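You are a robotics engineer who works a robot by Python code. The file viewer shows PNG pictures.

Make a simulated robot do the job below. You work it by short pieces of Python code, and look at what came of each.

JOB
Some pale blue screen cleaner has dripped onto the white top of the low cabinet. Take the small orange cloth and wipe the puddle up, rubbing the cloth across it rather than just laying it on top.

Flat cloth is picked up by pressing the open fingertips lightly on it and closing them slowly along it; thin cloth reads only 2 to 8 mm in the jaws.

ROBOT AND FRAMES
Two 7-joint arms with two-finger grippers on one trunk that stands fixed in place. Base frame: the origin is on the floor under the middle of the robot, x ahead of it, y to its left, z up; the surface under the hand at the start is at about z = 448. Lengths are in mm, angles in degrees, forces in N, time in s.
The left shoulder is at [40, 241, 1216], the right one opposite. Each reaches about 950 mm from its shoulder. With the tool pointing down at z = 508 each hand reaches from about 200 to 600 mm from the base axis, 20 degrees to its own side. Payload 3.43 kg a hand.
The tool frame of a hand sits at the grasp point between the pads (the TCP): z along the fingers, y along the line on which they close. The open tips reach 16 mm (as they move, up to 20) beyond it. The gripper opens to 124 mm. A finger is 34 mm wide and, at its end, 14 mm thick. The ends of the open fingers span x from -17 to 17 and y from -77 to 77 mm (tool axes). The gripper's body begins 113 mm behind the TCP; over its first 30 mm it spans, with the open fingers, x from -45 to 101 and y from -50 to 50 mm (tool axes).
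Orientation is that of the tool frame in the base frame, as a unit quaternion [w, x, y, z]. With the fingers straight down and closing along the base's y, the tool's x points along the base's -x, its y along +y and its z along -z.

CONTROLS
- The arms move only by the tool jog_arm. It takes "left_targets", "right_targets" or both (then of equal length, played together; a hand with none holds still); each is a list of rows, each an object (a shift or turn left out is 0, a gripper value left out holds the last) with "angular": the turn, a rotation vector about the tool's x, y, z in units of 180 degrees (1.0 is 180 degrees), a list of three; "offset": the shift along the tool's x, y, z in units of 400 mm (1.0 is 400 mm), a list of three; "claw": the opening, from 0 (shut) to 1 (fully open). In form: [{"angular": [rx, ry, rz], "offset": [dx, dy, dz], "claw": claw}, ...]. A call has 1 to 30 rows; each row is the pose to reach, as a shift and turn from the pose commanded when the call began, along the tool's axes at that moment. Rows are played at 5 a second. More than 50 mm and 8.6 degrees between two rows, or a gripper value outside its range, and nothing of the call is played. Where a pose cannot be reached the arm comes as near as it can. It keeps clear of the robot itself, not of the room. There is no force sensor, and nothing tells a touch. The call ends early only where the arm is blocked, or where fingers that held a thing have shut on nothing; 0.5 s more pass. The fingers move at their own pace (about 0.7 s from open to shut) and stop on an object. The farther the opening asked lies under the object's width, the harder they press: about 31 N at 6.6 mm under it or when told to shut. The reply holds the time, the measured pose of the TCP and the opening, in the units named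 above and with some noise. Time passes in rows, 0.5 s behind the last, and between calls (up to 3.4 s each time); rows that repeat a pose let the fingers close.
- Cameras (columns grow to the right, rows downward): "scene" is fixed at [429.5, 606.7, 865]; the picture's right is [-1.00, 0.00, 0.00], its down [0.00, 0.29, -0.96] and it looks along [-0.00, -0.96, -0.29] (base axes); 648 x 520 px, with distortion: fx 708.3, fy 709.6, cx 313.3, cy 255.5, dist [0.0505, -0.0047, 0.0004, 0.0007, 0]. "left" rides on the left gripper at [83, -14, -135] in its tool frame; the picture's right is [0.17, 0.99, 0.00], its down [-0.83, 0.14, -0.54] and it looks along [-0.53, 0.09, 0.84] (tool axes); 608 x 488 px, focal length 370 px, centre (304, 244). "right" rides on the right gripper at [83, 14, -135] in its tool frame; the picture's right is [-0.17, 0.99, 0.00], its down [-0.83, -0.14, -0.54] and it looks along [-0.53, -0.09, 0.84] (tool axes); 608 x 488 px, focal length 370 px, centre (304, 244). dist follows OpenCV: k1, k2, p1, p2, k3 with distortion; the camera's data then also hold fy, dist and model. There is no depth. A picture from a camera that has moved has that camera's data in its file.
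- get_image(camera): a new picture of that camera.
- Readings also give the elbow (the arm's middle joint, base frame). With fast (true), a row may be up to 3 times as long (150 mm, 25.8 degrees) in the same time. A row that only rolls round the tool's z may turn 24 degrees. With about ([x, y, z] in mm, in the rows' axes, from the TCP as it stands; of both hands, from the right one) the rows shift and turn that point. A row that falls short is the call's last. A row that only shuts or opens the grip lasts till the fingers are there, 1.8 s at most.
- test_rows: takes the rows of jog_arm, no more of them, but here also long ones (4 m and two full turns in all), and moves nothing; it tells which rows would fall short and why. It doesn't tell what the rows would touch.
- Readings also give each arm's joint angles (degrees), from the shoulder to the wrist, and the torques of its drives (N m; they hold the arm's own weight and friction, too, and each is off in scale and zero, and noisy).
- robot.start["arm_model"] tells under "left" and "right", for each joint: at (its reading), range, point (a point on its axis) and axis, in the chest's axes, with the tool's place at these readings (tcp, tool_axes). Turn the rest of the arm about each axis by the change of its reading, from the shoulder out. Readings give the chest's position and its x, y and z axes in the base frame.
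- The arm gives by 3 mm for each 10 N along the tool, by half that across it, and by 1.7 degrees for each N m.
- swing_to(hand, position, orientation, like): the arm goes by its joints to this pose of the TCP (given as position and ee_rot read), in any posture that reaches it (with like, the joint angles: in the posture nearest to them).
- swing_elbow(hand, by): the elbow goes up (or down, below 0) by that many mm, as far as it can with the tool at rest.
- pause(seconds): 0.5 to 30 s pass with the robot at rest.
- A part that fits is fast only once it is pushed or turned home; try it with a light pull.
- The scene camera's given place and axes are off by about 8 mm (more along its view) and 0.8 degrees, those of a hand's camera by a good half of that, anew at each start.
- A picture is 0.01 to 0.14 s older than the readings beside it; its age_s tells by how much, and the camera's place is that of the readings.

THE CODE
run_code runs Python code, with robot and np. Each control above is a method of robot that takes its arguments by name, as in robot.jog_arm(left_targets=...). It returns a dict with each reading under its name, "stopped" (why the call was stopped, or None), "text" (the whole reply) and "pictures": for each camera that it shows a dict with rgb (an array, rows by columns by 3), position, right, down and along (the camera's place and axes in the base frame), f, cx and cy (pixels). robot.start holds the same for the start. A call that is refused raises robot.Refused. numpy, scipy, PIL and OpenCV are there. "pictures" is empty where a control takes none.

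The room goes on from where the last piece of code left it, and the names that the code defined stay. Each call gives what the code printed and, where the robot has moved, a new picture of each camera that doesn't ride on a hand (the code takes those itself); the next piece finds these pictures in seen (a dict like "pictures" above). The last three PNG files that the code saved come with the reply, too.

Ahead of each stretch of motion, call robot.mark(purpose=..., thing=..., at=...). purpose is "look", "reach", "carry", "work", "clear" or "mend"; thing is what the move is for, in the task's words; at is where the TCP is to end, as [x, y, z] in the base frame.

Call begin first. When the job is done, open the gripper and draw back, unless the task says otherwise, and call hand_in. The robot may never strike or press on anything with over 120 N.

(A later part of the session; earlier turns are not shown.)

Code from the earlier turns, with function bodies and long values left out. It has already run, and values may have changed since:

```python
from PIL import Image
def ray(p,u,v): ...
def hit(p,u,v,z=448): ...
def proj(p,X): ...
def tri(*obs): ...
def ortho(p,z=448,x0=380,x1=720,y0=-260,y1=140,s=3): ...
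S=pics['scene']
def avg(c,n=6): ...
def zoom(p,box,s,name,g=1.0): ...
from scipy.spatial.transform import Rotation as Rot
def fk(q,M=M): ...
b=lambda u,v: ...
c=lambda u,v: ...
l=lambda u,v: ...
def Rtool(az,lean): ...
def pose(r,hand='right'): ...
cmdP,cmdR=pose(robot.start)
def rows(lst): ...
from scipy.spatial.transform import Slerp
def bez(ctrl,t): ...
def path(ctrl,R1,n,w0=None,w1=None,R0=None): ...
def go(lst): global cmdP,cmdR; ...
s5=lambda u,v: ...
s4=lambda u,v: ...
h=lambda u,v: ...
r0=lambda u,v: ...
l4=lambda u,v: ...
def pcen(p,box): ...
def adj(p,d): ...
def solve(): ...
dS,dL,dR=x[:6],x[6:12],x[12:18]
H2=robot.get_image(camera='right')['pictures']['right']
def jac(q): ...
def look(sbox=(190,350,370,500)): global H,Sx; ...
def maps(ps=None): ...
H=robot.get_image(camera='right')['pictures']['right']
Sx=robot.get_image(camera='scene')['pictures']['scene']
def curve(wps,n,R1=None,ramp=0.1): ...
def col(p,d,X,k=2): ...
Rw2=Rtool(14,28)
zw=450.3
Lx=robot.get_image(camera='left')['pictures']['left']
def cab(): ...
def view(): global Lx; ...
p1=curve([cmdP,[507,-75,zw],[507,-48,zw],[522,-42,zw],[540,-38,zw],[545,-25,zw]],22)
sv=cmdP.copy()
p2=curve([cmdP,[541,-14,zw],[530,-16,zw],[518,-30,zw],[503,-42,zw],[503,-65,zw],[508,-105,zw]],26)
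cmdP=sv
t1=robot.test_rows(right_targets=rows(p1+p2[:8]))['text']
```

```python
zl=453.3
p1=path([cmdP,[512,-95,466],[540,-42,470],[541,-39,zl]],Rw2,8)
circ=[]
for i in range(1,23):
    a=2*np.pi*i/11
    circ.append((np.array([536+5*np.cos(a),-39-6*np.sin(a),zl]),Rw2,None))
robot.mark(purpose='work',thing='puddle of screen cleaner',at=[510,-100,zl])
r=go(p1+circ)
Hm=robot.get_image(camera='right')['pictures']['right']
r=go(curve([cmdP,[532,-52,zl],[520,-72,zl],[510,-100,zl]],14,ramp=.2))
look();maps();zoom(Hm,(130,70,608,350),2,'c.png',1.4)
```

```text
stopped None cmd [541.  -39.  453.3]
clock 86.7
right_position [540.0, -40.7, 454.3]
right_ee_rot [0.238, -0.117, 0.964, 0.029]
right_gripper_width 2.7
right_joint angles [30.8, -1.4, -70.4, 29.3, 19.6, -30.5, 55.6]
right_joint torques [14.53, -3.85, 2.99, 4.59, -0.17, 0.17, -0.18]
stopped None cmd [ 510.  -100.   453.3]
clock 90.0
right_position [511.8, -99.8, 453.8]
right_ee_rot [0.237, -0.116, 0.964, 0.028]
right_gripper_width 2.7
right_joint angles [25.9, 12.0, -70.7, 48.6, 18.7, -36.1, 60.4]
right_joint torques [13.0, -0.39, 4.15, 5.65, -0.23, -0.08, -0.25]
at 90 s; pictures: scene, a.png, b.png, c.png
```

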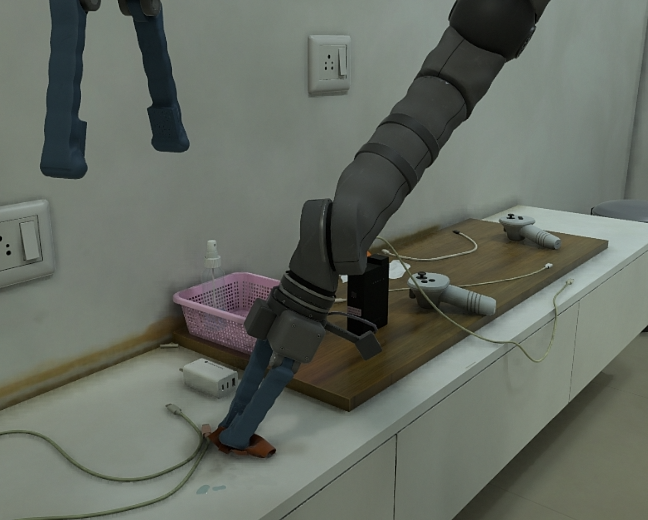

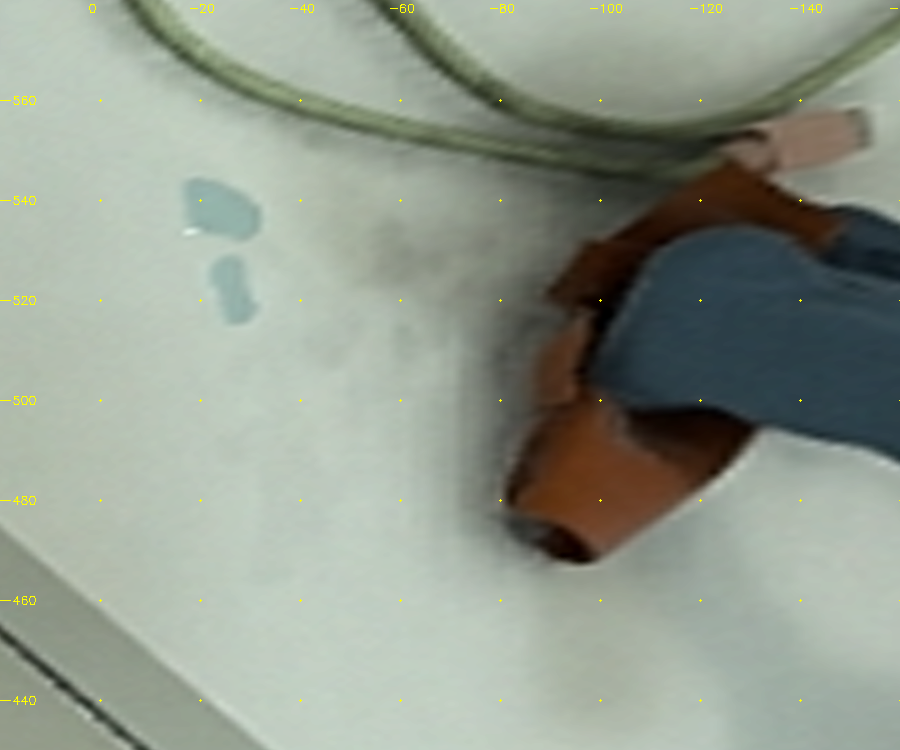

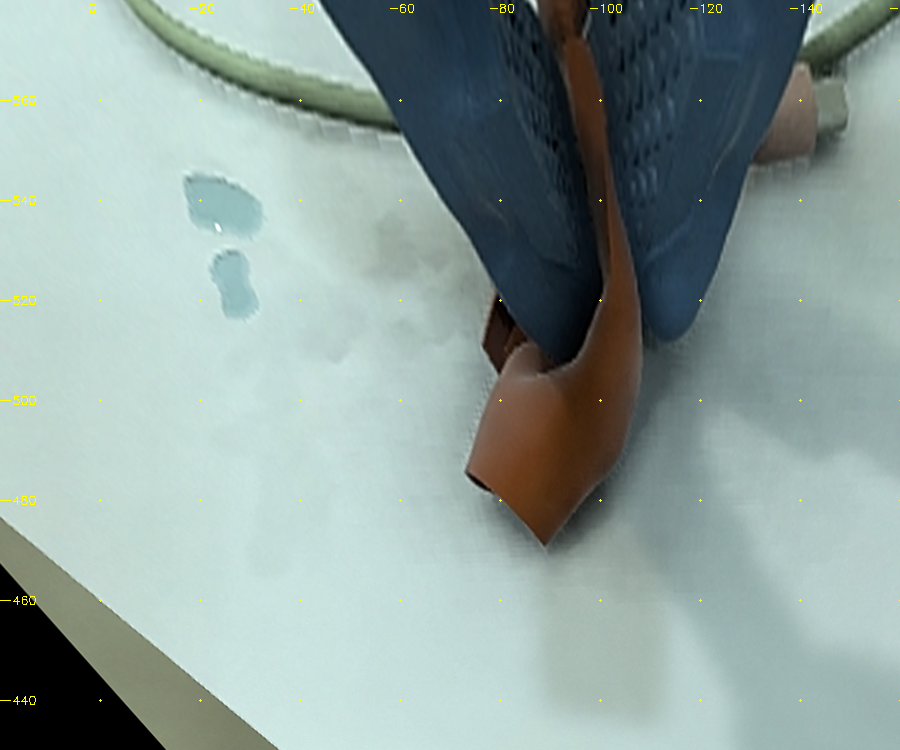

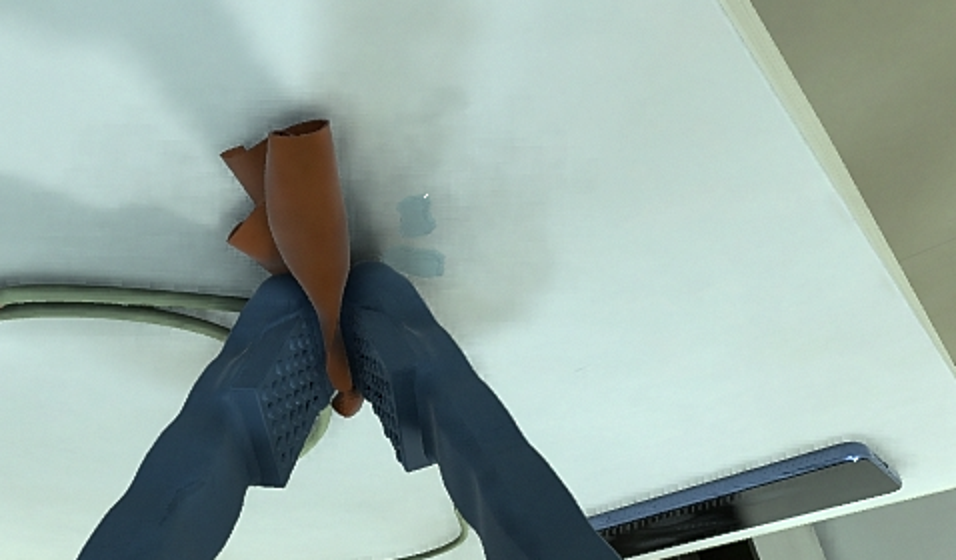

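```python
Rw3=Rtool(18,30)
zl=453.0
p1=curve([cmdP,[526,-65,zl],[542,-36,zl],[546,-22,zl],[543,-12,zl]],14,Rw3,ramp=.2)
circ=[]
for i in range(1,17):
    a=2*np.pi*i/16
    circ.append((np.array([543-5*np.sin(a)+1*(1-np.cos(a)),-20+8*np.cos(a),zl]),Rw3,None))
t1=robot.test_rows(right_targets=rows(p1+circ))['text'];print(t1)
if 'every row' in t1:
    robot.mark(purpose='work',thing='puddle of screen cleaner',at=[512,-75,zl])
    r=go(p1+circ)
    Hm=robot.get_image(camera='right')['pictures']['right']
    r=go(circ+curve([cmdP,[540,-25,zl],[528,-42,zl],[512,-75,zl]],14,ramp=.3))
    look();maps();zoom(Hm,(130,70,608,350),2,'c.png',1.4)
```

```text
every row is in reach
stopped None cmd [543. -12. 453.]
clock 96.6
right_position [543.8, -12.2, 453.2]
right_ee_rot [0.257, -0.15, 0.954, 0.037]
right_gripper_width 2.7
right_joint angles [32.1, -6.8, -72.5, 20.1, 16.3, -22.8, 53.1]
right_joint torques [14.27, -5.62, 2.48, 4.22, -0.31, 0.06, -0.14]
stopped None cmd [512. -75. 453.]
clock 102.9
right_position [511.7, -74.6, 453.7]
right_ee_rot [0.257, -0.15, 0.954, 0.037]
right_gripper_width 2.7
right_joint angles [26.6, 10.1, -73.7, 46.6, 14.5, -32.7, 61.5]
right_joint torques [12.58, -0.84, 3.91, 4.81, -0.3, 0.12, -0.19]
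at 103 s; pictures: scene, a.png, b.png, c.png
```

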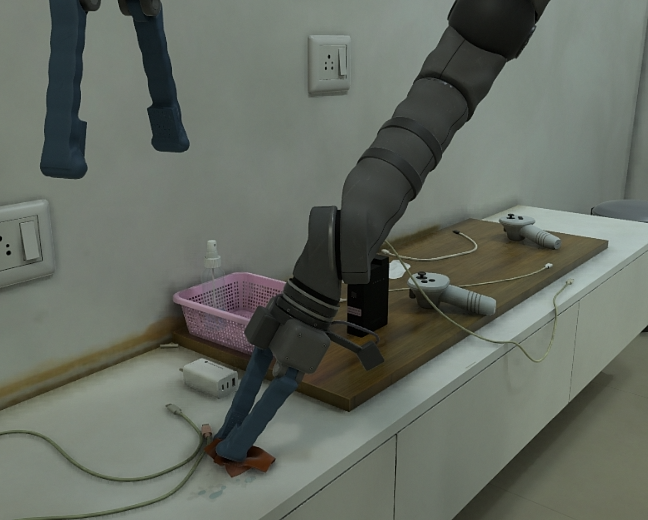

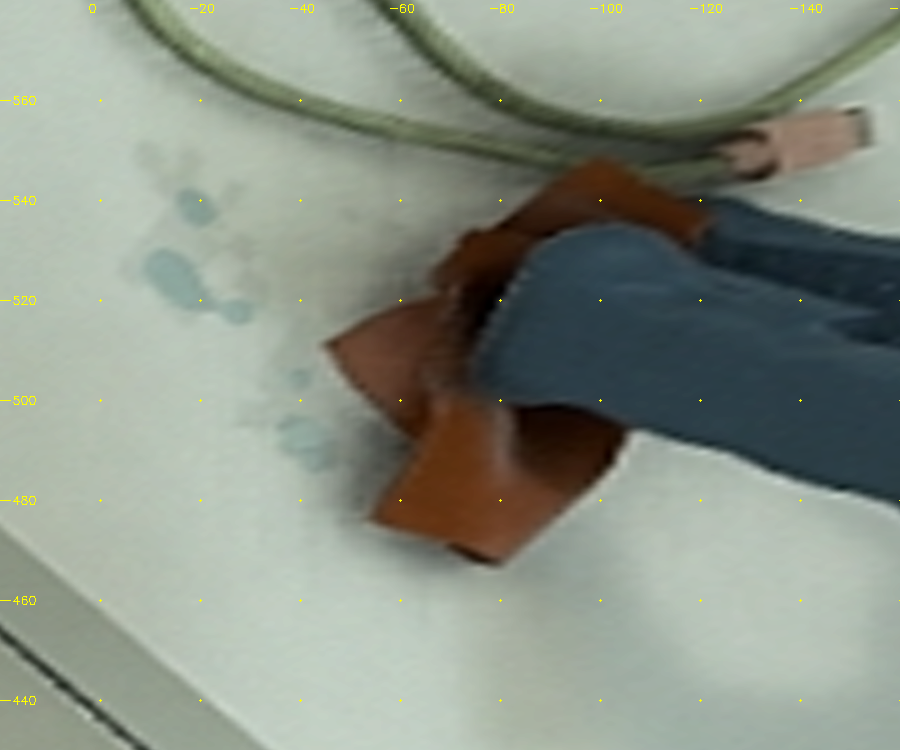

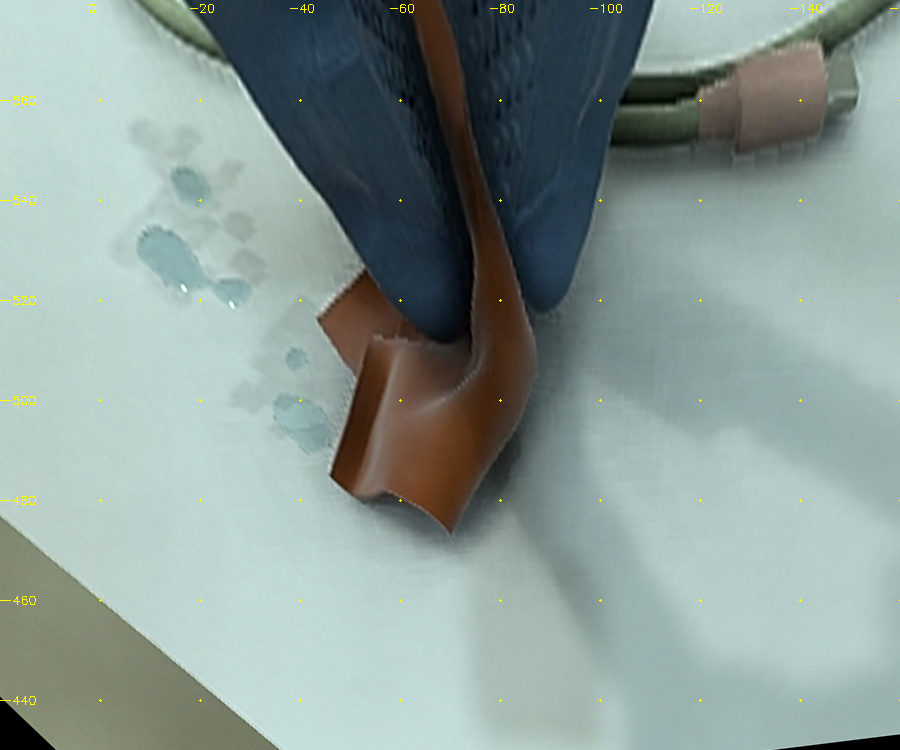

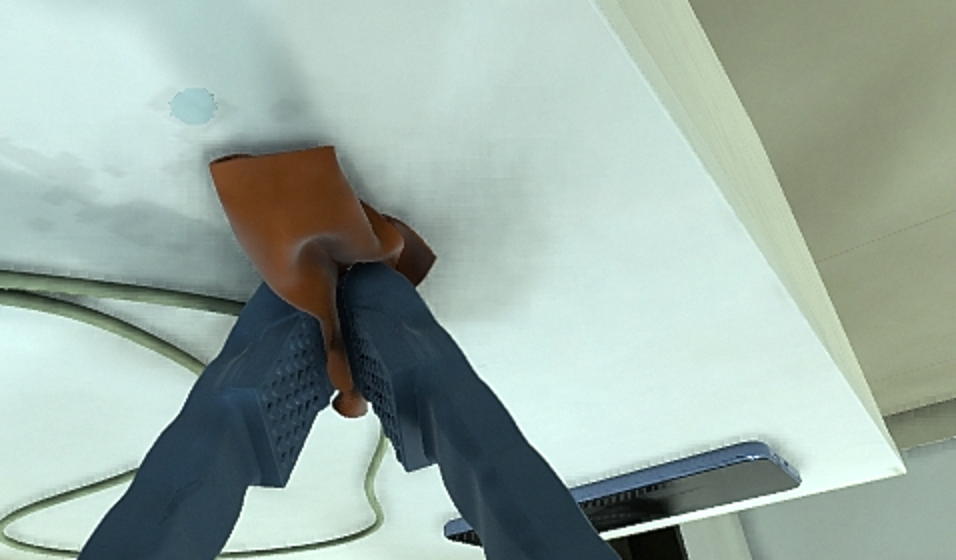

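```python
zl=456.5
p1=curve([cmdP,[514,-58,zl],[518,-38,zl],[528,-18,zl],[540,-3,zl]],26,ramp=.1)
sv=cmdP.copy();cmdP=np.array([540,-3,zl])
p2=curve([cmdP,[546,-12,zl],[546,-28,zl],[534,-48,zl],[520,-68,zl],[508,-95,zl]],30);cmdP=sv
t1=robot.test_rows(right_targets=rows(p1[-10:]+p2[:15]))['text'];print(t1)
if 'every row' in t1:
    robot.mark(purpose='work',thing='puddle of screen cleaner',at=[508,-95,zl])
    r=go(p1)
    Hm=robot.get_image(camera='right')['pictures']['right']
    r=go(p2)
    look();maps();zoom(Hm,(130,70,608,350),2,'c.png',1.4)
```

```text
every row is in reach
stopped None cmd [540.   -3.  456.5]
clock 108.6
right_position [540.1, -3.2, 456.0]
right_ee_rot [0.256, -0.15, 0.954, 0.038]
right_gripper_width 2.7
right_joint angles [31.7, -6.0, -73.7, 23.5, 15.5, -25.6, 56.6]
right_joint torques [14.73, -6.53, 2.04, 4.04, -0.22, 0.31, -0.21]
stopped None cmd [508.  -95.  456.5]
clock 114.9
right_position [508.5, -95.9, 458.8]
right_ee_rot [0.256, -0.15, 0.954, 0.037]
right_gripper_width 2.7
right_joint angles [25.6, 13.6, -72.7, 51.0, 15.4, -33.5, 60.5]
right_joint torques [12.54, -0.55, 4.27, 5.42, -0.26, 0.13, -0.2]
at 115 s; pictures: scene, a.png, b.png, c.png
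```

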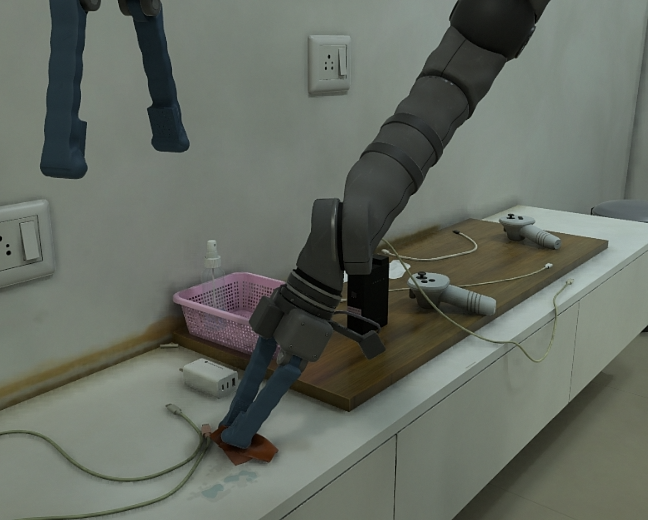

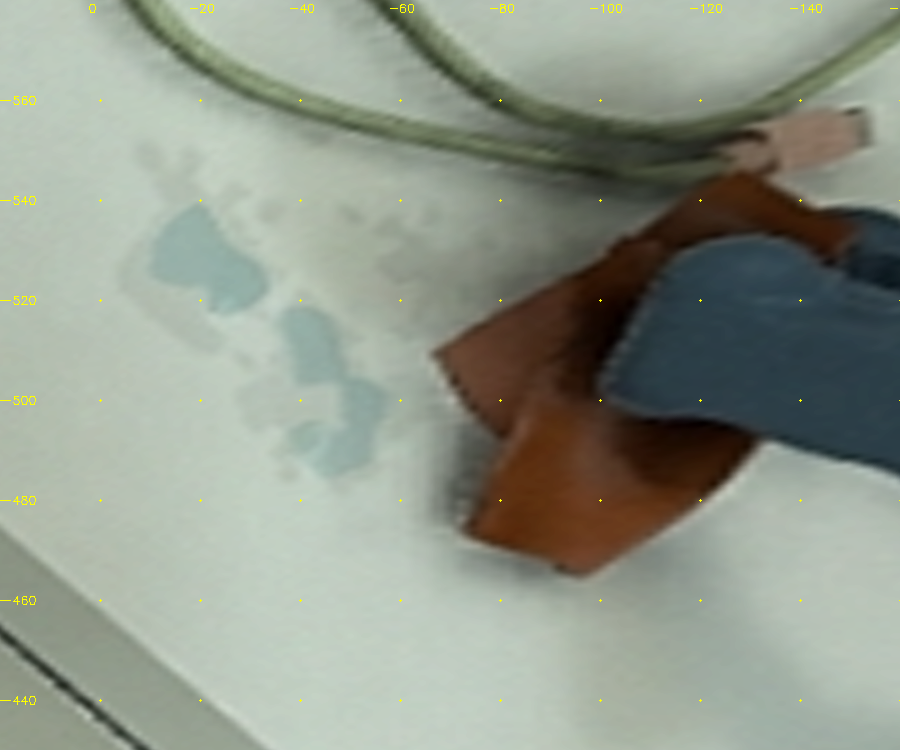

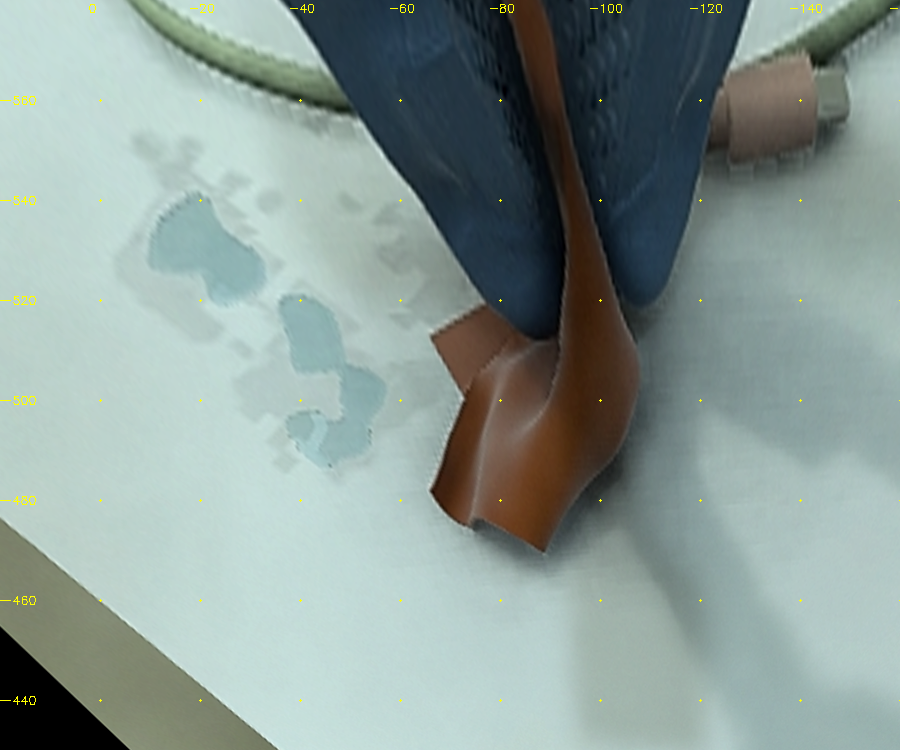

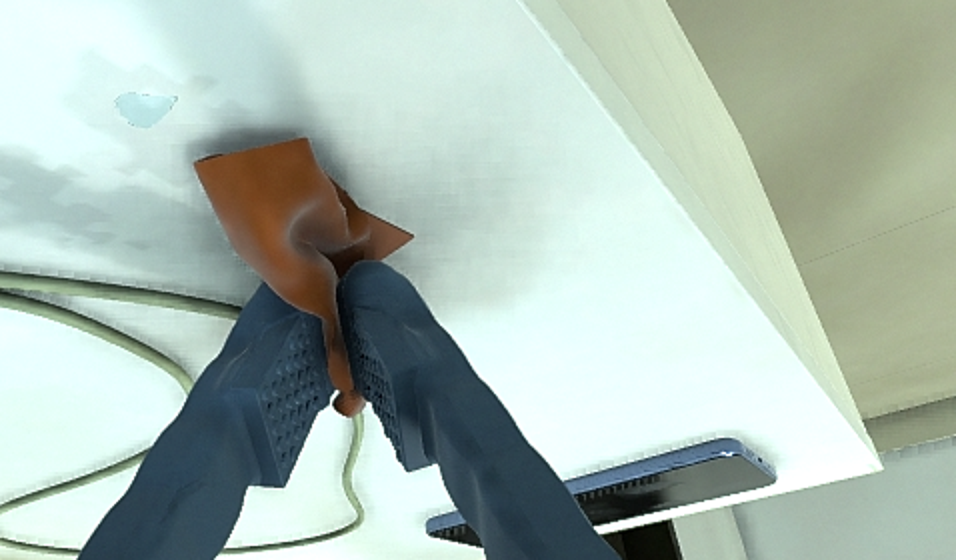

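```python
S0a=adj(S,dS)
for X in [(528,-18),(524,-28),(511,-42),(494,-51),(500,-35),(520,-10),(530,-60),(480,-20),(550,-30),(505,-12)]:
    print(X,(col(Sx,dS,X,1)/col(Sx,dS,(495,-12))).round(2),(col(H,dR,X,1)/col(H,dR,(495,-12))).round(2),(col(S,dS,X,1)/col(S,dS,(495,-12))).round(2))
zoom(H,(220,110,540,300),4,'a.png',1.4)
zoom(Sx,(180,415,300,510),9,'b.png',1.6)
```

```text
(528, -18) [0.82 0.89 0.91] [0.77 0.85 0.87] [1.03 1.04 1.04]
(524, -28) [0.79 0.88 0.9 ] [0.75 0.85 0.87] [1.05 1.05 1.06]
(511, -42) [0.8  0.87 0.89] [0.76 0.84 0.86] [0.72 0.85 0.89]
(494, -51) [0.81 0.87 0.89] [0.77 0.84 0.86] [0.73 0.86 0.89]
(500, -35) [0.97 0.97 0.98] [0.94 0.95 0.95] [0.86 0.93 0.95]
(520, -10) [0.96 0.95 0.95] [0.95 0.95 0.95] [1.   1.01 1.01]
(530, -60) [0.82 0.82 0.8 ] [0.74 0.73 0.72] [0.76 0.78 0.74]
(480, -20) [1.01 1.01 1.01] [1.01 1.01 1.01] [1.01 1.02 1.02]
(550, -30) [1.02 1.03 1.02] [1.04 1.04 1.03] [1.02 1.03 1.02]
(505, -12) [1.01 1.   1.  ] [1.01 1.   1.  ] [1. 1. 1.]
at 115 s; pictures: a.png, b.png
```

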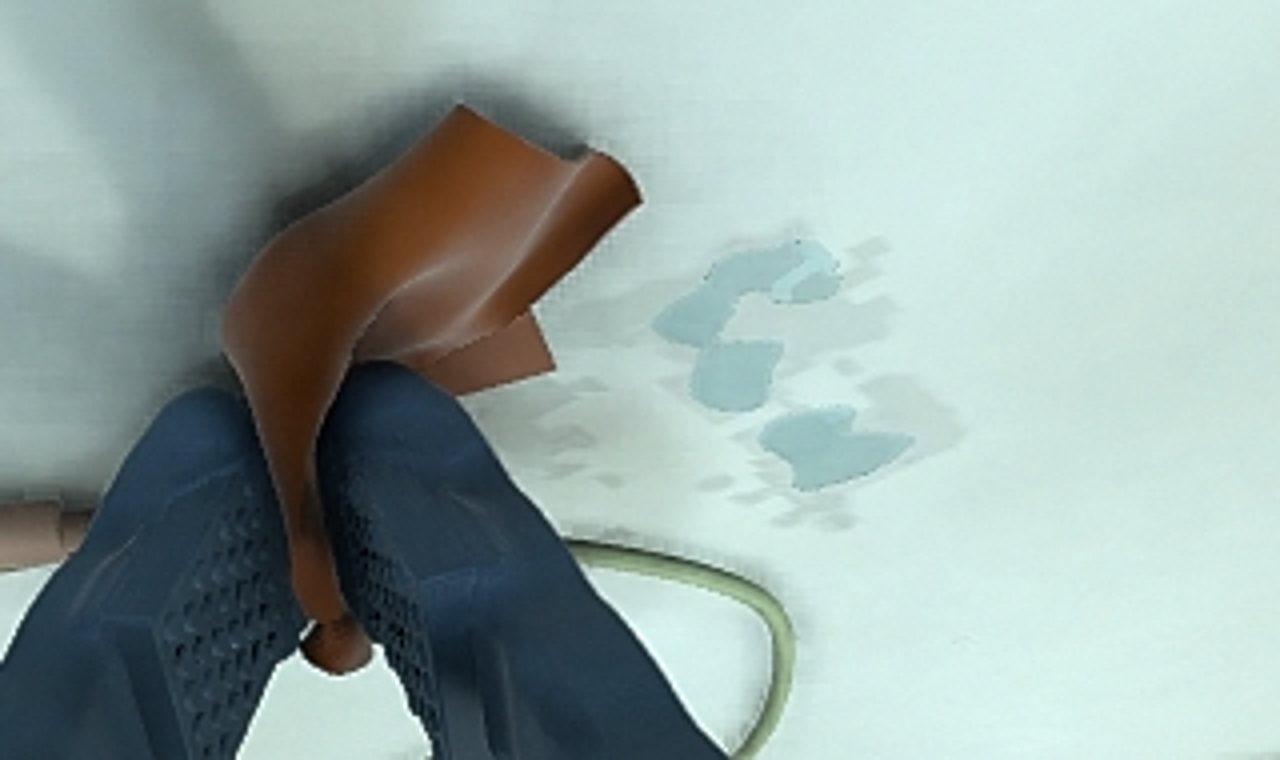

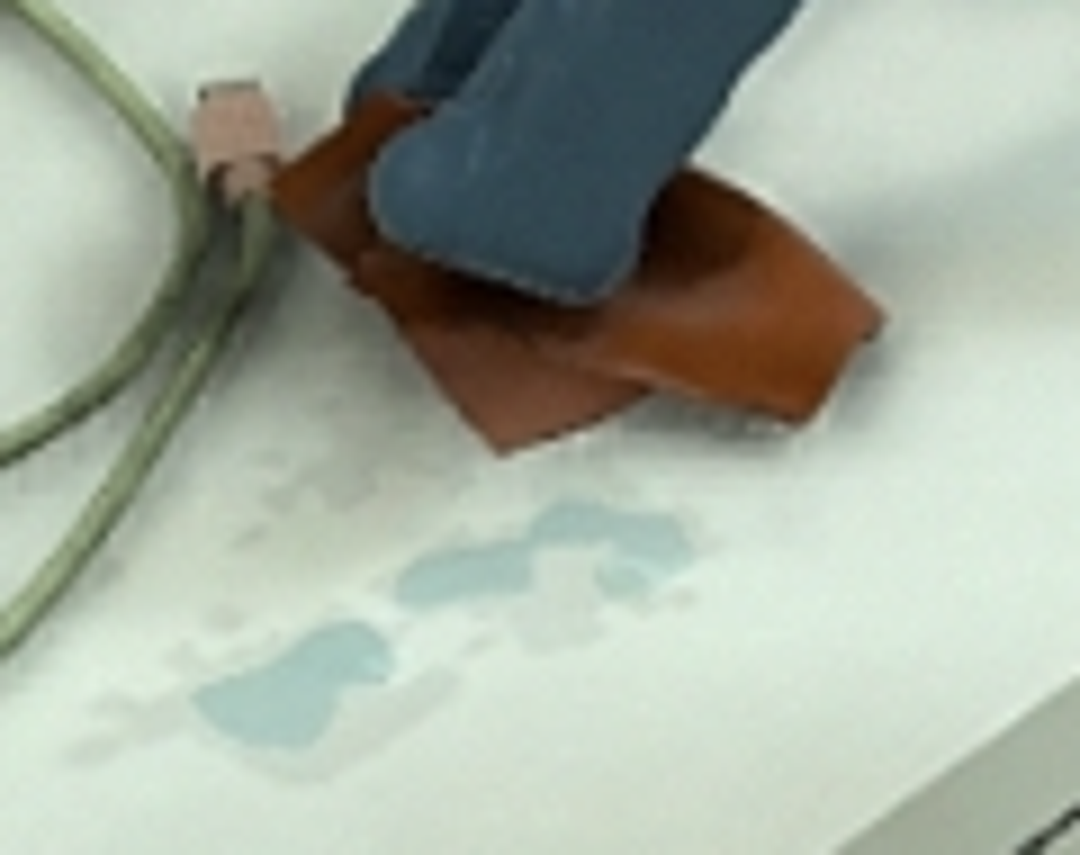

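```python
P,R=pose(r)
hh=lambda u,v:(adj(H,dR),220+u/4-.375,110+v/4-.375)
ss=lambda u,v:(adj(Sx,dS),180+u/9-.44,415+v/9-.44)
for n,a,b_ in [('D',(462,103),(885,318)),('C',(642,200),(803,422)),('B',(556,370),(503,455)),('fold',(222,320),(720,178)),('fold2',(330,200),(800,235))]:
    X,e=tri(hh(*a),ss(*b_));print(n,X,e,(R.T@(X-P)).round(1))
def Rroll(az,lean,roll): return Rtool(az,lean)@Rot.from_euler('z',-roll,degrees=True).as_matrix()
def ztouch(R): return 428.9+11.5*abs(R[2,0])+9.5*abs(R[2,1])+13*abs(R[2,2])+5.5
for lean,roll in [(34,-55),(38,-45),(42,-40),(45,-35)]:
    Rr_=Rroll(22,lean,roll);z=ztouch(Rr_)
    print(lean,roll,Rr_[:,0].round(2),Rr_[:,1].round(2),round(z,1),robot.test_rows(right_targets=rows([([520,-60,z],Rr_,None),([548,-25,z],Rr_,None),([548,-15,z],Rr_,None),([553,-15,z],Rr_,None)]))['text'])
```

```text
D [464.5 -90.  434.6] [np.float64(0.5), np.float64(0.5)] [46.8 19.2  0.8]
C [474.2 -68.7 434.7] [np.float64(1.7), np.float64(1.7)] [33.  36.5  8.5]
B [509.6 -66.5 431.4] [np.float64(1.1), np.float64(1.1)] [ 4.9 27.8 28.6]
fold [ 486.4 -109.7  442.9] [np.float64(1.1), np.float64(1.1)] [29.8 -6.3  1.2]
fold2 [ 475.  -101.1  438.6] [np.float64(0.3), np.float64(0.3)] [39.1  5.4  0.7]
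34 -55 [-0.75  0.58 -0.32] [0.41 0.79 0.46] 453.2 every row is in reach
38 -45 [-0.78  0.45 -0.44] [0.25 0.86 0.44] 453.8 every row is in reach
42 -40 [-0.77  0.38 -0.51] [0.16 0.89 0.43] 454.0 every row is in reach
45 -35 [-0.75  0.31 -0.58] [0.07 0.91 0.41] 454.1 every row is in reach
at 115 s; pictures: scene
```

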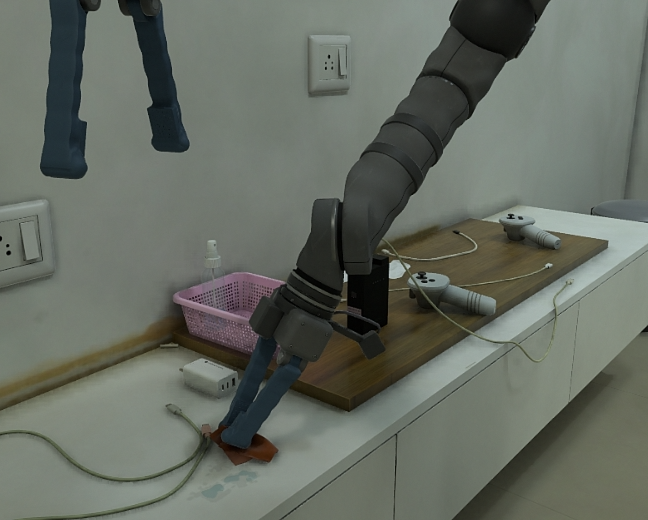

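```python
Rw4=Rroll(22,45,-10);zl=452.5
p1=curve([cmdP,[518,-72,454],[526,-50,zl],[538,-33,zl],[548,-20,zl],[549,-7,zl]],30,ramp=.1)
sl=Slerp([0,1],Rot.from_matrix([cmdR,Rw4]))
ease=lambda t:t*t*(3-2*t)
p1=[(p,sl(ease(min(1,(i+1)/9))).as_matrix(),None) for i,(p,_,_) in enumerate(p1)]
t1=robot.test_rows(right_targets=rows(p1))['text'];print(t1)
if 'every row' in t1:
    robot.mark(purpose='work',thing='puddle of screen cleaner',at=[513,-80,zl])
    r=go(p1)
    Hm=robot.get_image(camera='right')['pictures']['right']
    if r['stopped'] is None: r=go(curve([cmdP,[549,-20,zl],[537,-34,zl],[522,-50,zl],[513,-80,zl]],28,ramp=.1))
    look();maps();zoom(Hm,(130,70,608,350),2,'c.png',1.4)
```

```text
right hand would fall short: row 28, 29, 30 (row 28: the arm is stretched; short by 4.0 mm and 0.0 degrees; no clear posture reaches the last pose from here)
at 115 s; pictures: scene
```

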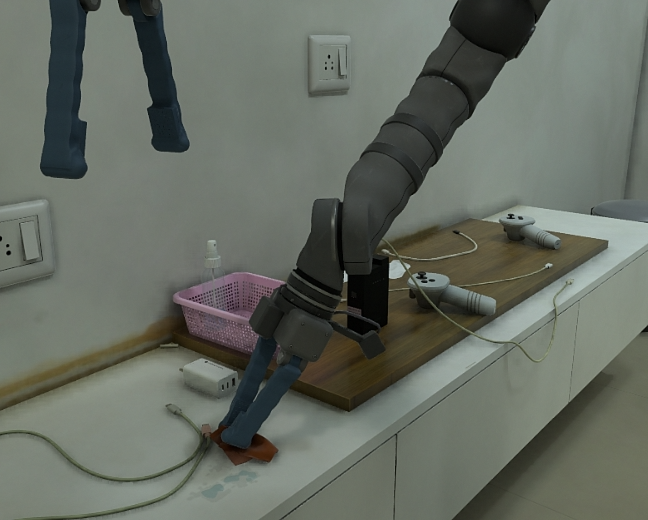

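```python
Rw4=Rroll(23,43,-15);zl=452.7
p1=curve([cmdP,[518,-72,454],[526,-50,zl],[538,-33,zl],[545,-21,zl],[541,-8,zl]],30,ramp=.1)
sl=Slerp([0,1],Rot.from_matrix([cmdR,Rw4]))
p1=[(p,sl(ease(min(1,(i+1)/9))).as_matrix(),None) for i,(p,_,_) in enumerate(p1)]
t1=robot.test_rows(right_targets=rows(p1))['text'];print(t1,ztouch(Rw4))
if 'every row' in t1:
    robot.mark(purpose='work',thing='puddle of screen cleaner',at=[513,-80,zl])
    r=go(p1)
    Hm=robot.get_image(camera='right')['pictures']['right']
    if r['stopped'] is None: r=go(curve([cmdP,[545,-21,zl],[537,-34,zl],[522,-50,zl],[513,-80,zl]],28,ramp=.1))
    look();maps();zoom(Hm,(130,70,608,350),2,'c.png',1.4)
```

```text
every row is in reach 453.16022072093966
stopped None cmd [541.   -8.  452.7]
clock 122.1
right_position [541.8, -9.1, 452.3]
right_ee_rot [0.346, -0.063, 0.928, 0.118]
right_gripper_width 2.7
right_joint angles [22.0, -9.5, -27.8, 20.2, -62.8, -3.5, 85.7]
right_joint torques [12.43, -6.98, 0.3, 6.12, -0.16, 0.05, -0.19]
stopped None cmd [513.  -80.  452.7]
clock 128.1
right_position [513.1, -81.0, 453.1]
right_ee_rot [0.347, -0.064, 0.928, 0.119]
right_gripper_width 2.7
right_joint angles [16.8, 9.1, -55.2, 44.1, -23.7, -13.5, 80.2]
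right_joint torques [10.8, -1.75, 3.36, 5.18, -0.27, 0.23, -0.25]
at 128 s; pictures: scene, a.png, b.png, c.png
```

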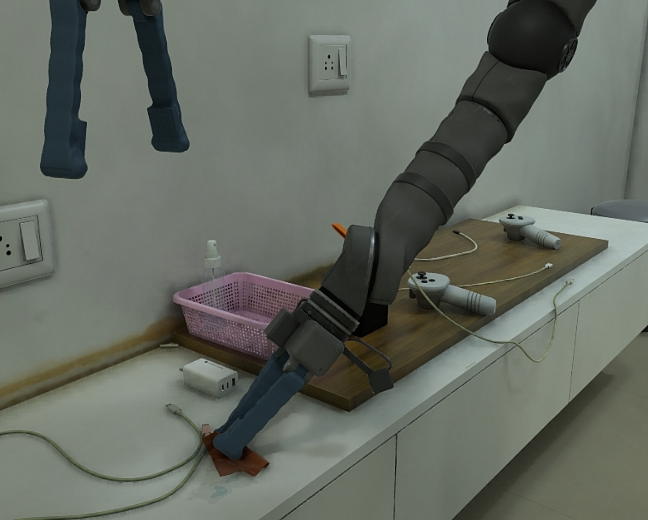

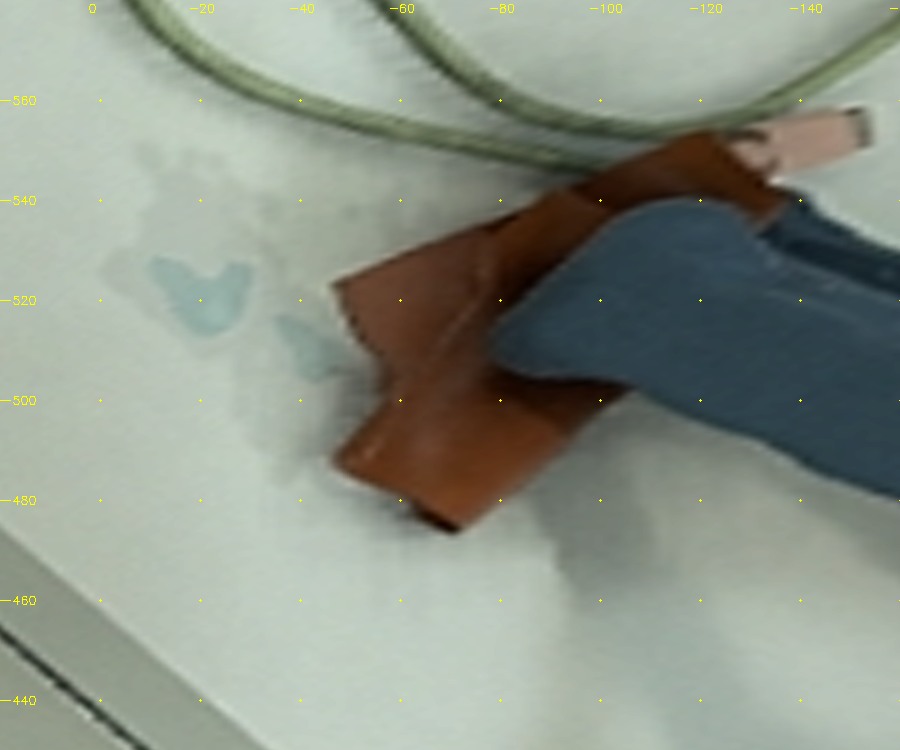

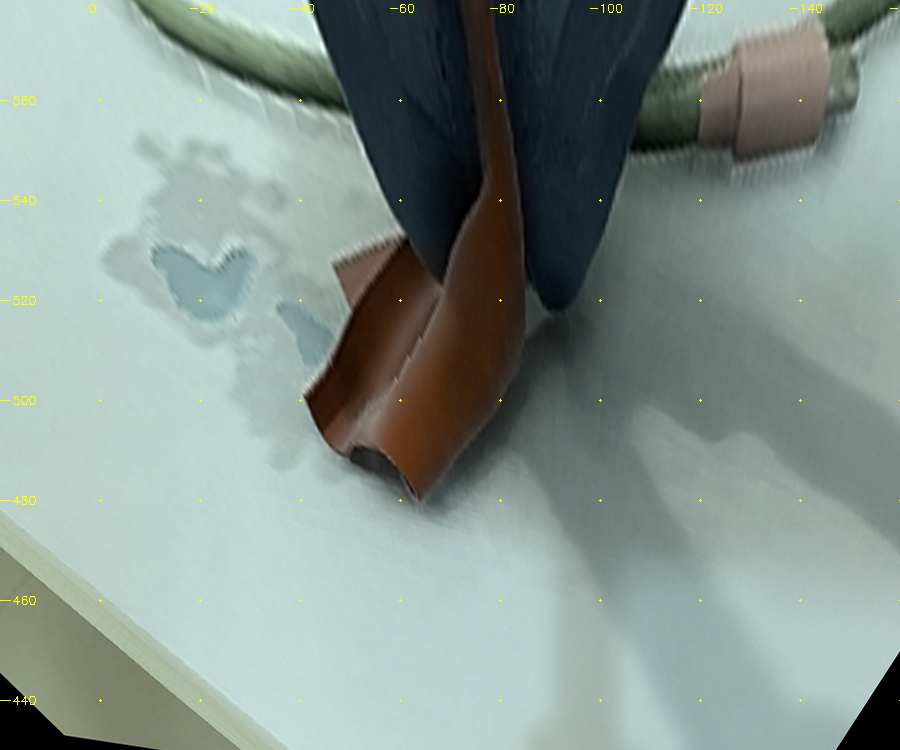

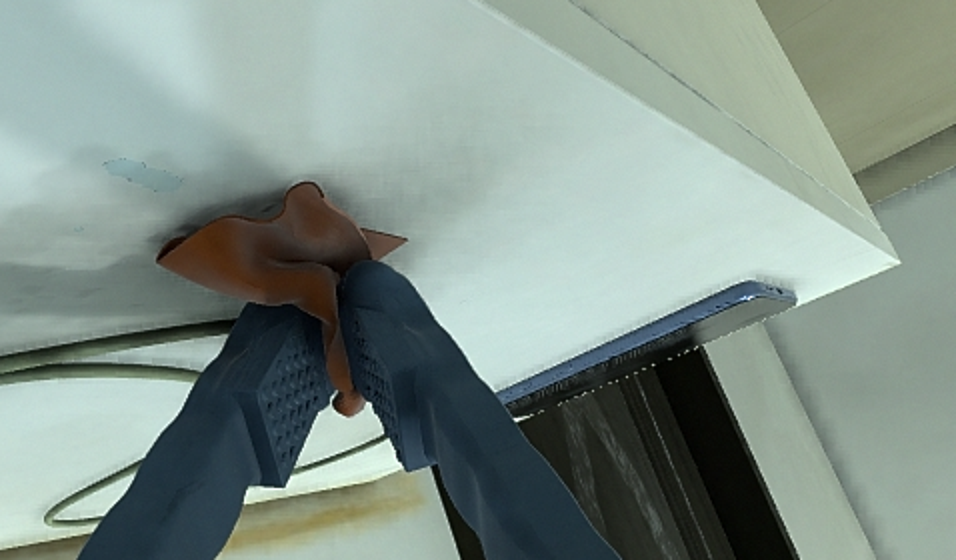

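```python
Rw5=Rroll(20,36,-15);zl=round(ztouch(Rw5)-.7,1);print(zl)
def osc(pts,ns):
    out=[]
    for a,b_,n in zip(pts[:-1],pts[1:],ns):
        for i in range(1,n+1):
            s=(1-np.cos(np.pi*i/n))/2;out.append(np.array(a,float)*(1-s)+np.array(b_,float)*s)
    return out
sl=Slerp([0,1],Rot.from_matrix([cmdR,Rw5]))
q1=osc([cmdP,[540,-10,zl],[532,-52,zl],[533,-4,zl]],[12,9,9])
p1=[(p,sl(ease(min(1,(i+1)/8))).as_matrix(),None) for i,p in enumerate(q1)]
p2=[(p,Rw5,None) for p in osc([[533,-4,zl],[522,-52,zl],[543,-14,zl],[515,-92,zl]],[8,8,14])]
t1=robot.test_rows(right_targets=rows(p1))['text'];print(t1)
if 'every row' in t1:
    robot.mark(purpose='work',thing='puddle of screen cleaner',at=[515,-92,zl])
    r=go(p1)
    Hm=robot.get_image(camera='right')['pictures']['right']
    if r['stopped'] is None: r=go(p2)
    look();maps();zoom(Hm,(130,70,608,350),2,'c.png',1.4)
```

```text
452.2
every row is in reach
stopped None cmd [533.   -4.  452.2]
clock 134.4
right_position [532.8, -4.4, 452.5]
right_ee_rot [0.295, -0.039, 0.95, 0.091]
right_gripper_width 2.7
right_joint angles [26.4, -4.0, -63.9, 27.6, -6.7, -20.7, 77.9]
right_joint torques [13.69, -6.07, 2.54, 4.32, -0.23, 0.2, -0.13]
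stopped None cmd [515.  -92.  452.2]
clock 140.7
right_position [517.1, -93.7, 455.0]
right_ee_rot [0.295, -0.039, 0.95, 0.091]
right_gripper_width 2.7
right_joint angles [21.9, 11.9, -65.4, 47.3, 1.7, -24.5, 74.3]
right_joint torques [11.51, -0.51, 3.55, 5.34, -0.24, 0.18, -0.15]
at 141 s; pictures: scene, a.png, b.png, c.png
```

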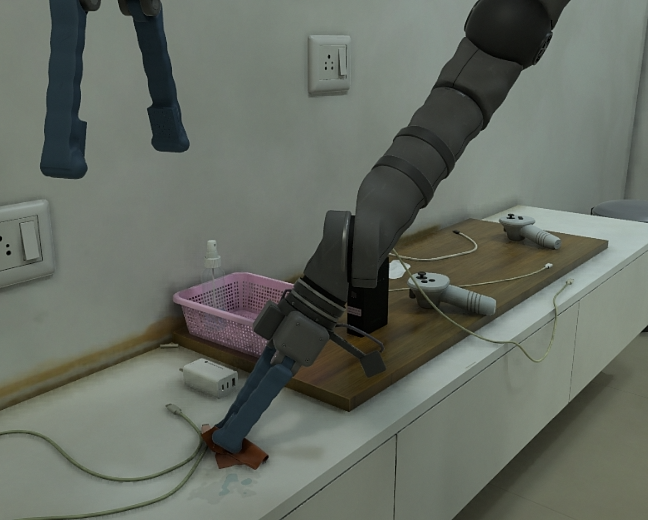

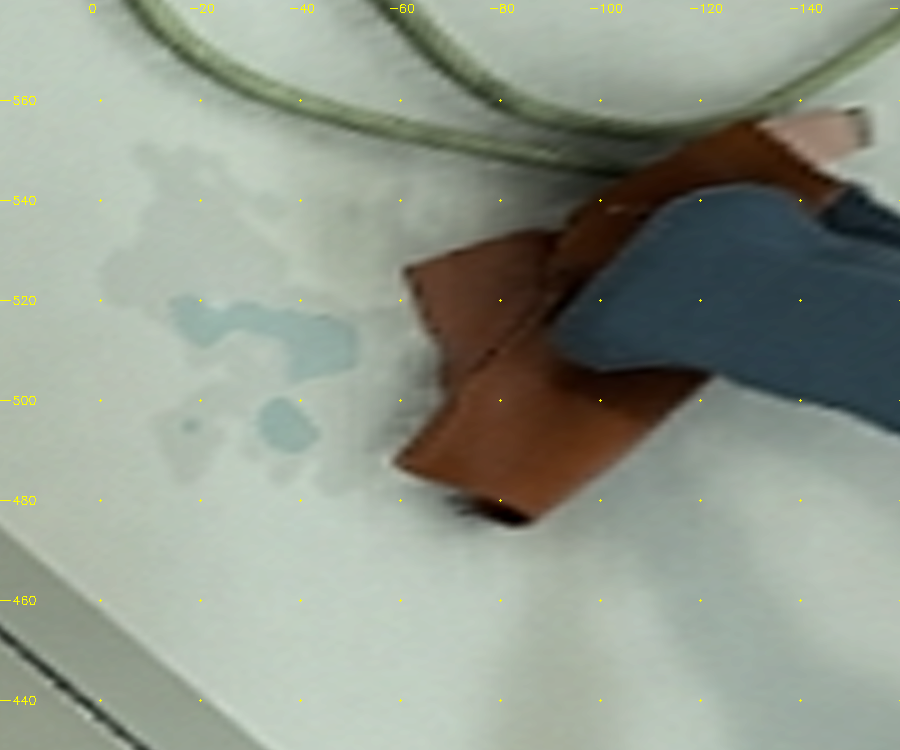

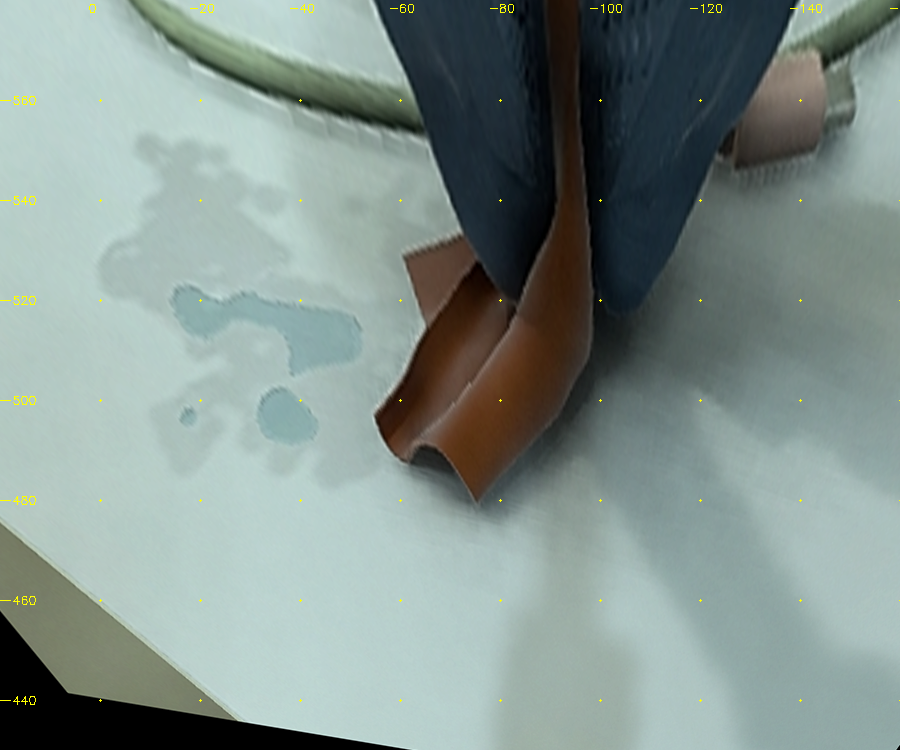

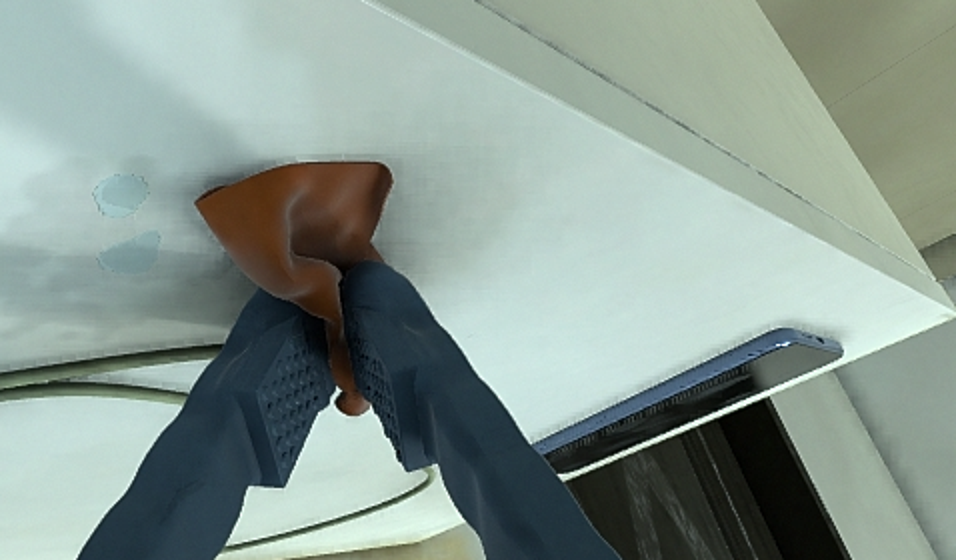

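```python
Rw6=Rtool(14,24);zl=449.5
def hop(xs,R1,yland=-10,n=13):
    q=curve([cmdP,[cmdP[0],cmdP[1]+12,472],[xs-2,-40,482],[xs-3,yland+18,476],[xs-1,yland+14,461],[xs,yland,zl+.5]],n,R1,ramp=.2)
    return q
p1=hop(519,Rw6)
t1=robot.test_rows(right_targets=rows(p1))['text'];print(t1)
if 'every row' in t1:
    robot.mark(purpose='work',thing='puddle of screen cleaner',at=[512,-95,zl])
    r=go(p1)
    Hm=robot.get_image(camera='right')['pictures']['right']
    if r['stopped'] is None: r=go(curve([cmdP,[519,-20,zl],[516,-55,zl],[512,-95,zl]],30,ramp=.05))
    look();maps();zoom(Hm,(130,70,608,350),2,'c.png',1.4)
```

```text
every row is in reach
stopped None cmd [519. -10. 450.]
clock 143.8
right_position [520.7, -10.9, 450.9]
right_ee_rot [0.207, -0.117, 0.971, 0.026]
right_gripper_width 2.7
right_joint angles [31.3, -5.0, -72.7, 27.2, 24.3, -34.5, 56.0]
right_joint torques [13.41, -4.07, 2.83, 2.86, -0.25, -0.26, -0.23]
stopped None cmd [512.  -95.  449.5]
clock 150.0
right_position [514.3, -95.1, 451.6]
right_ee_rot [0.207, -0.118, 0.971, 0.025]
right_gripper_width 2.7
right_joint angles [28.6, 10.0, -73.1, 45.1, 27.2, -38.1, 56.4]
right_joint torques [12.38, 0.05, 3.47, 3.35, -0.2, -0.25, -0.21]
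at 150 s; pictures: scene, a.png, b.png, c.png
```

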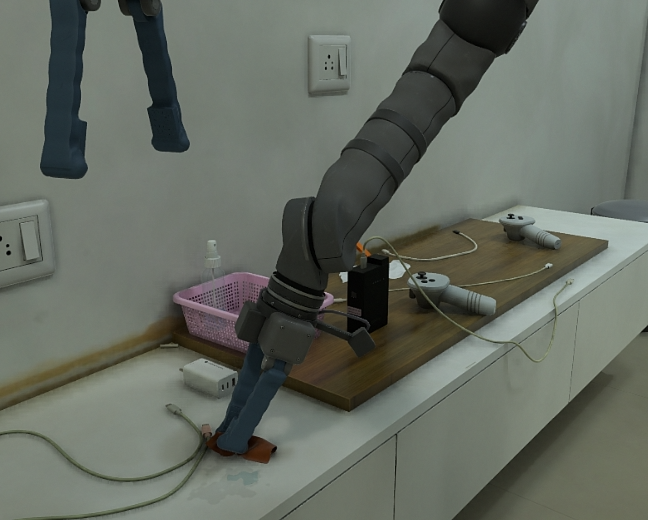

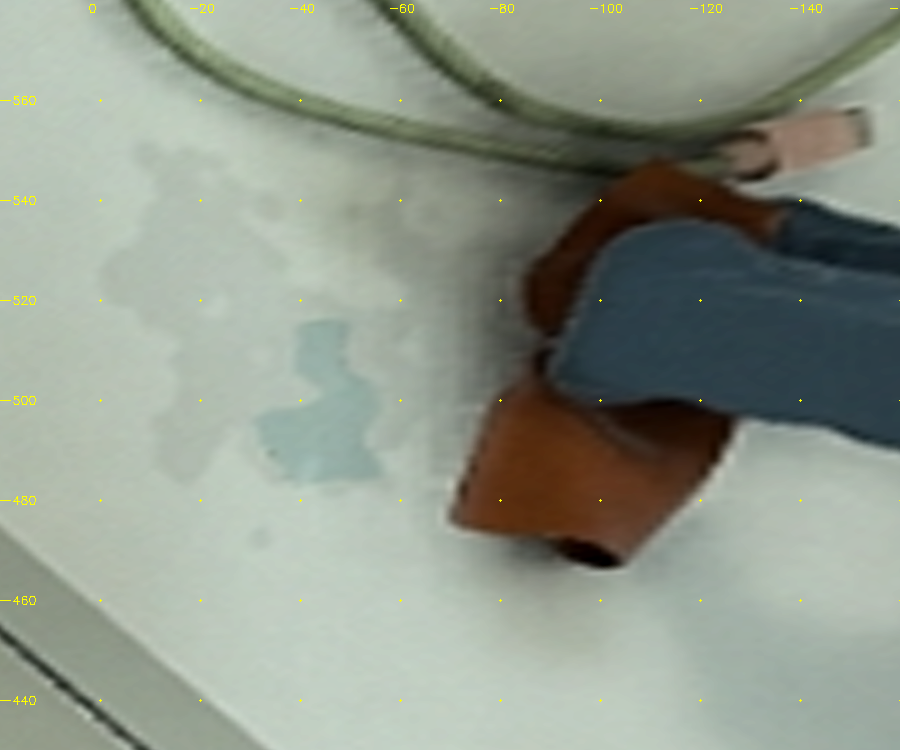

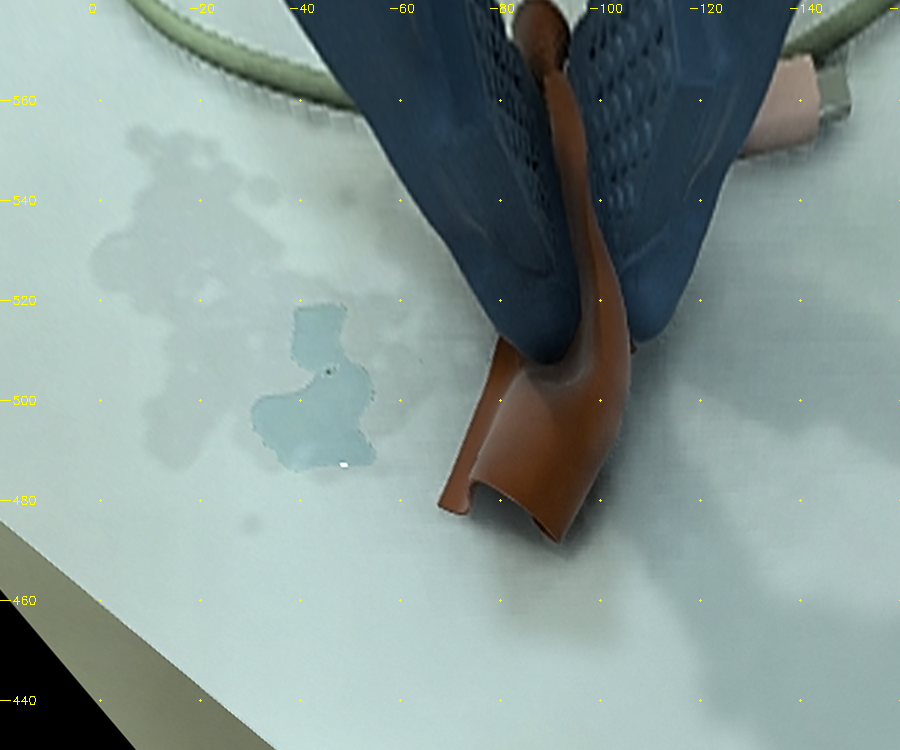

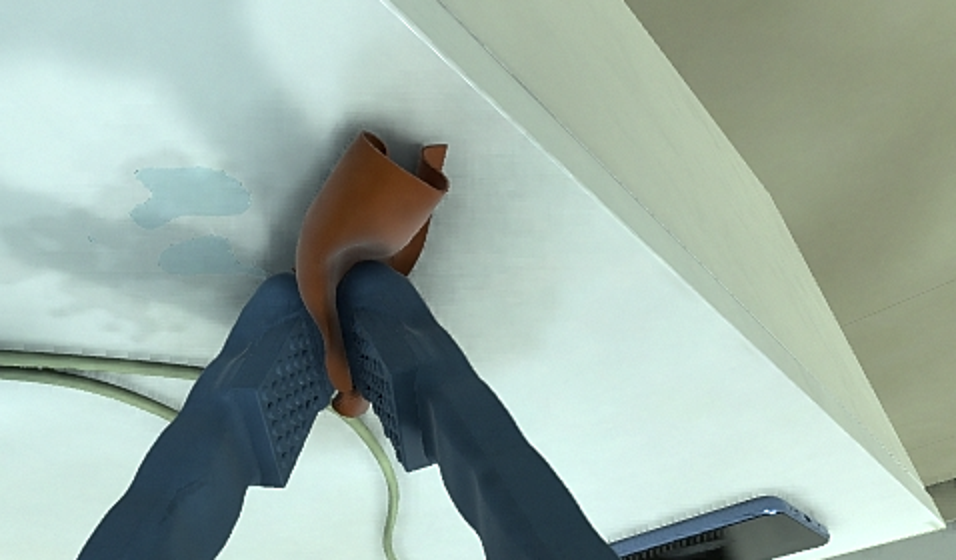

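```python
def crop(p,box,s,ref):
    im=p['rgb'].astype(float);w=im[ref[1]-5:ref[1]+5,ref[0]-5:ref[0]+5].reshape(-1,3).mean(0);im=im/w*235*1.25
    return np.array(Image.fromarray(np.clip(im,0,255).astype(np.uint8)).crop(box).resize(((box[2]-box[0])*s,(box[3]-box[1])*s),Image.BICUBIC))
box=(240,105,410,300)
Image.fromarray(np.hstack([crop(H2,box,3,(450,60)),crop(Hm,box,3,(330,90)),crop(H,box,3,(400,90))])).save('a.png')
zoom(H,(220,90,560,300),4,'c.png',1.4)
zoom(Sx,(180,415,300,510),9,'b.png',1.6)
```

```text
at 150 s; pictures: a.png, c.png, b.png
```

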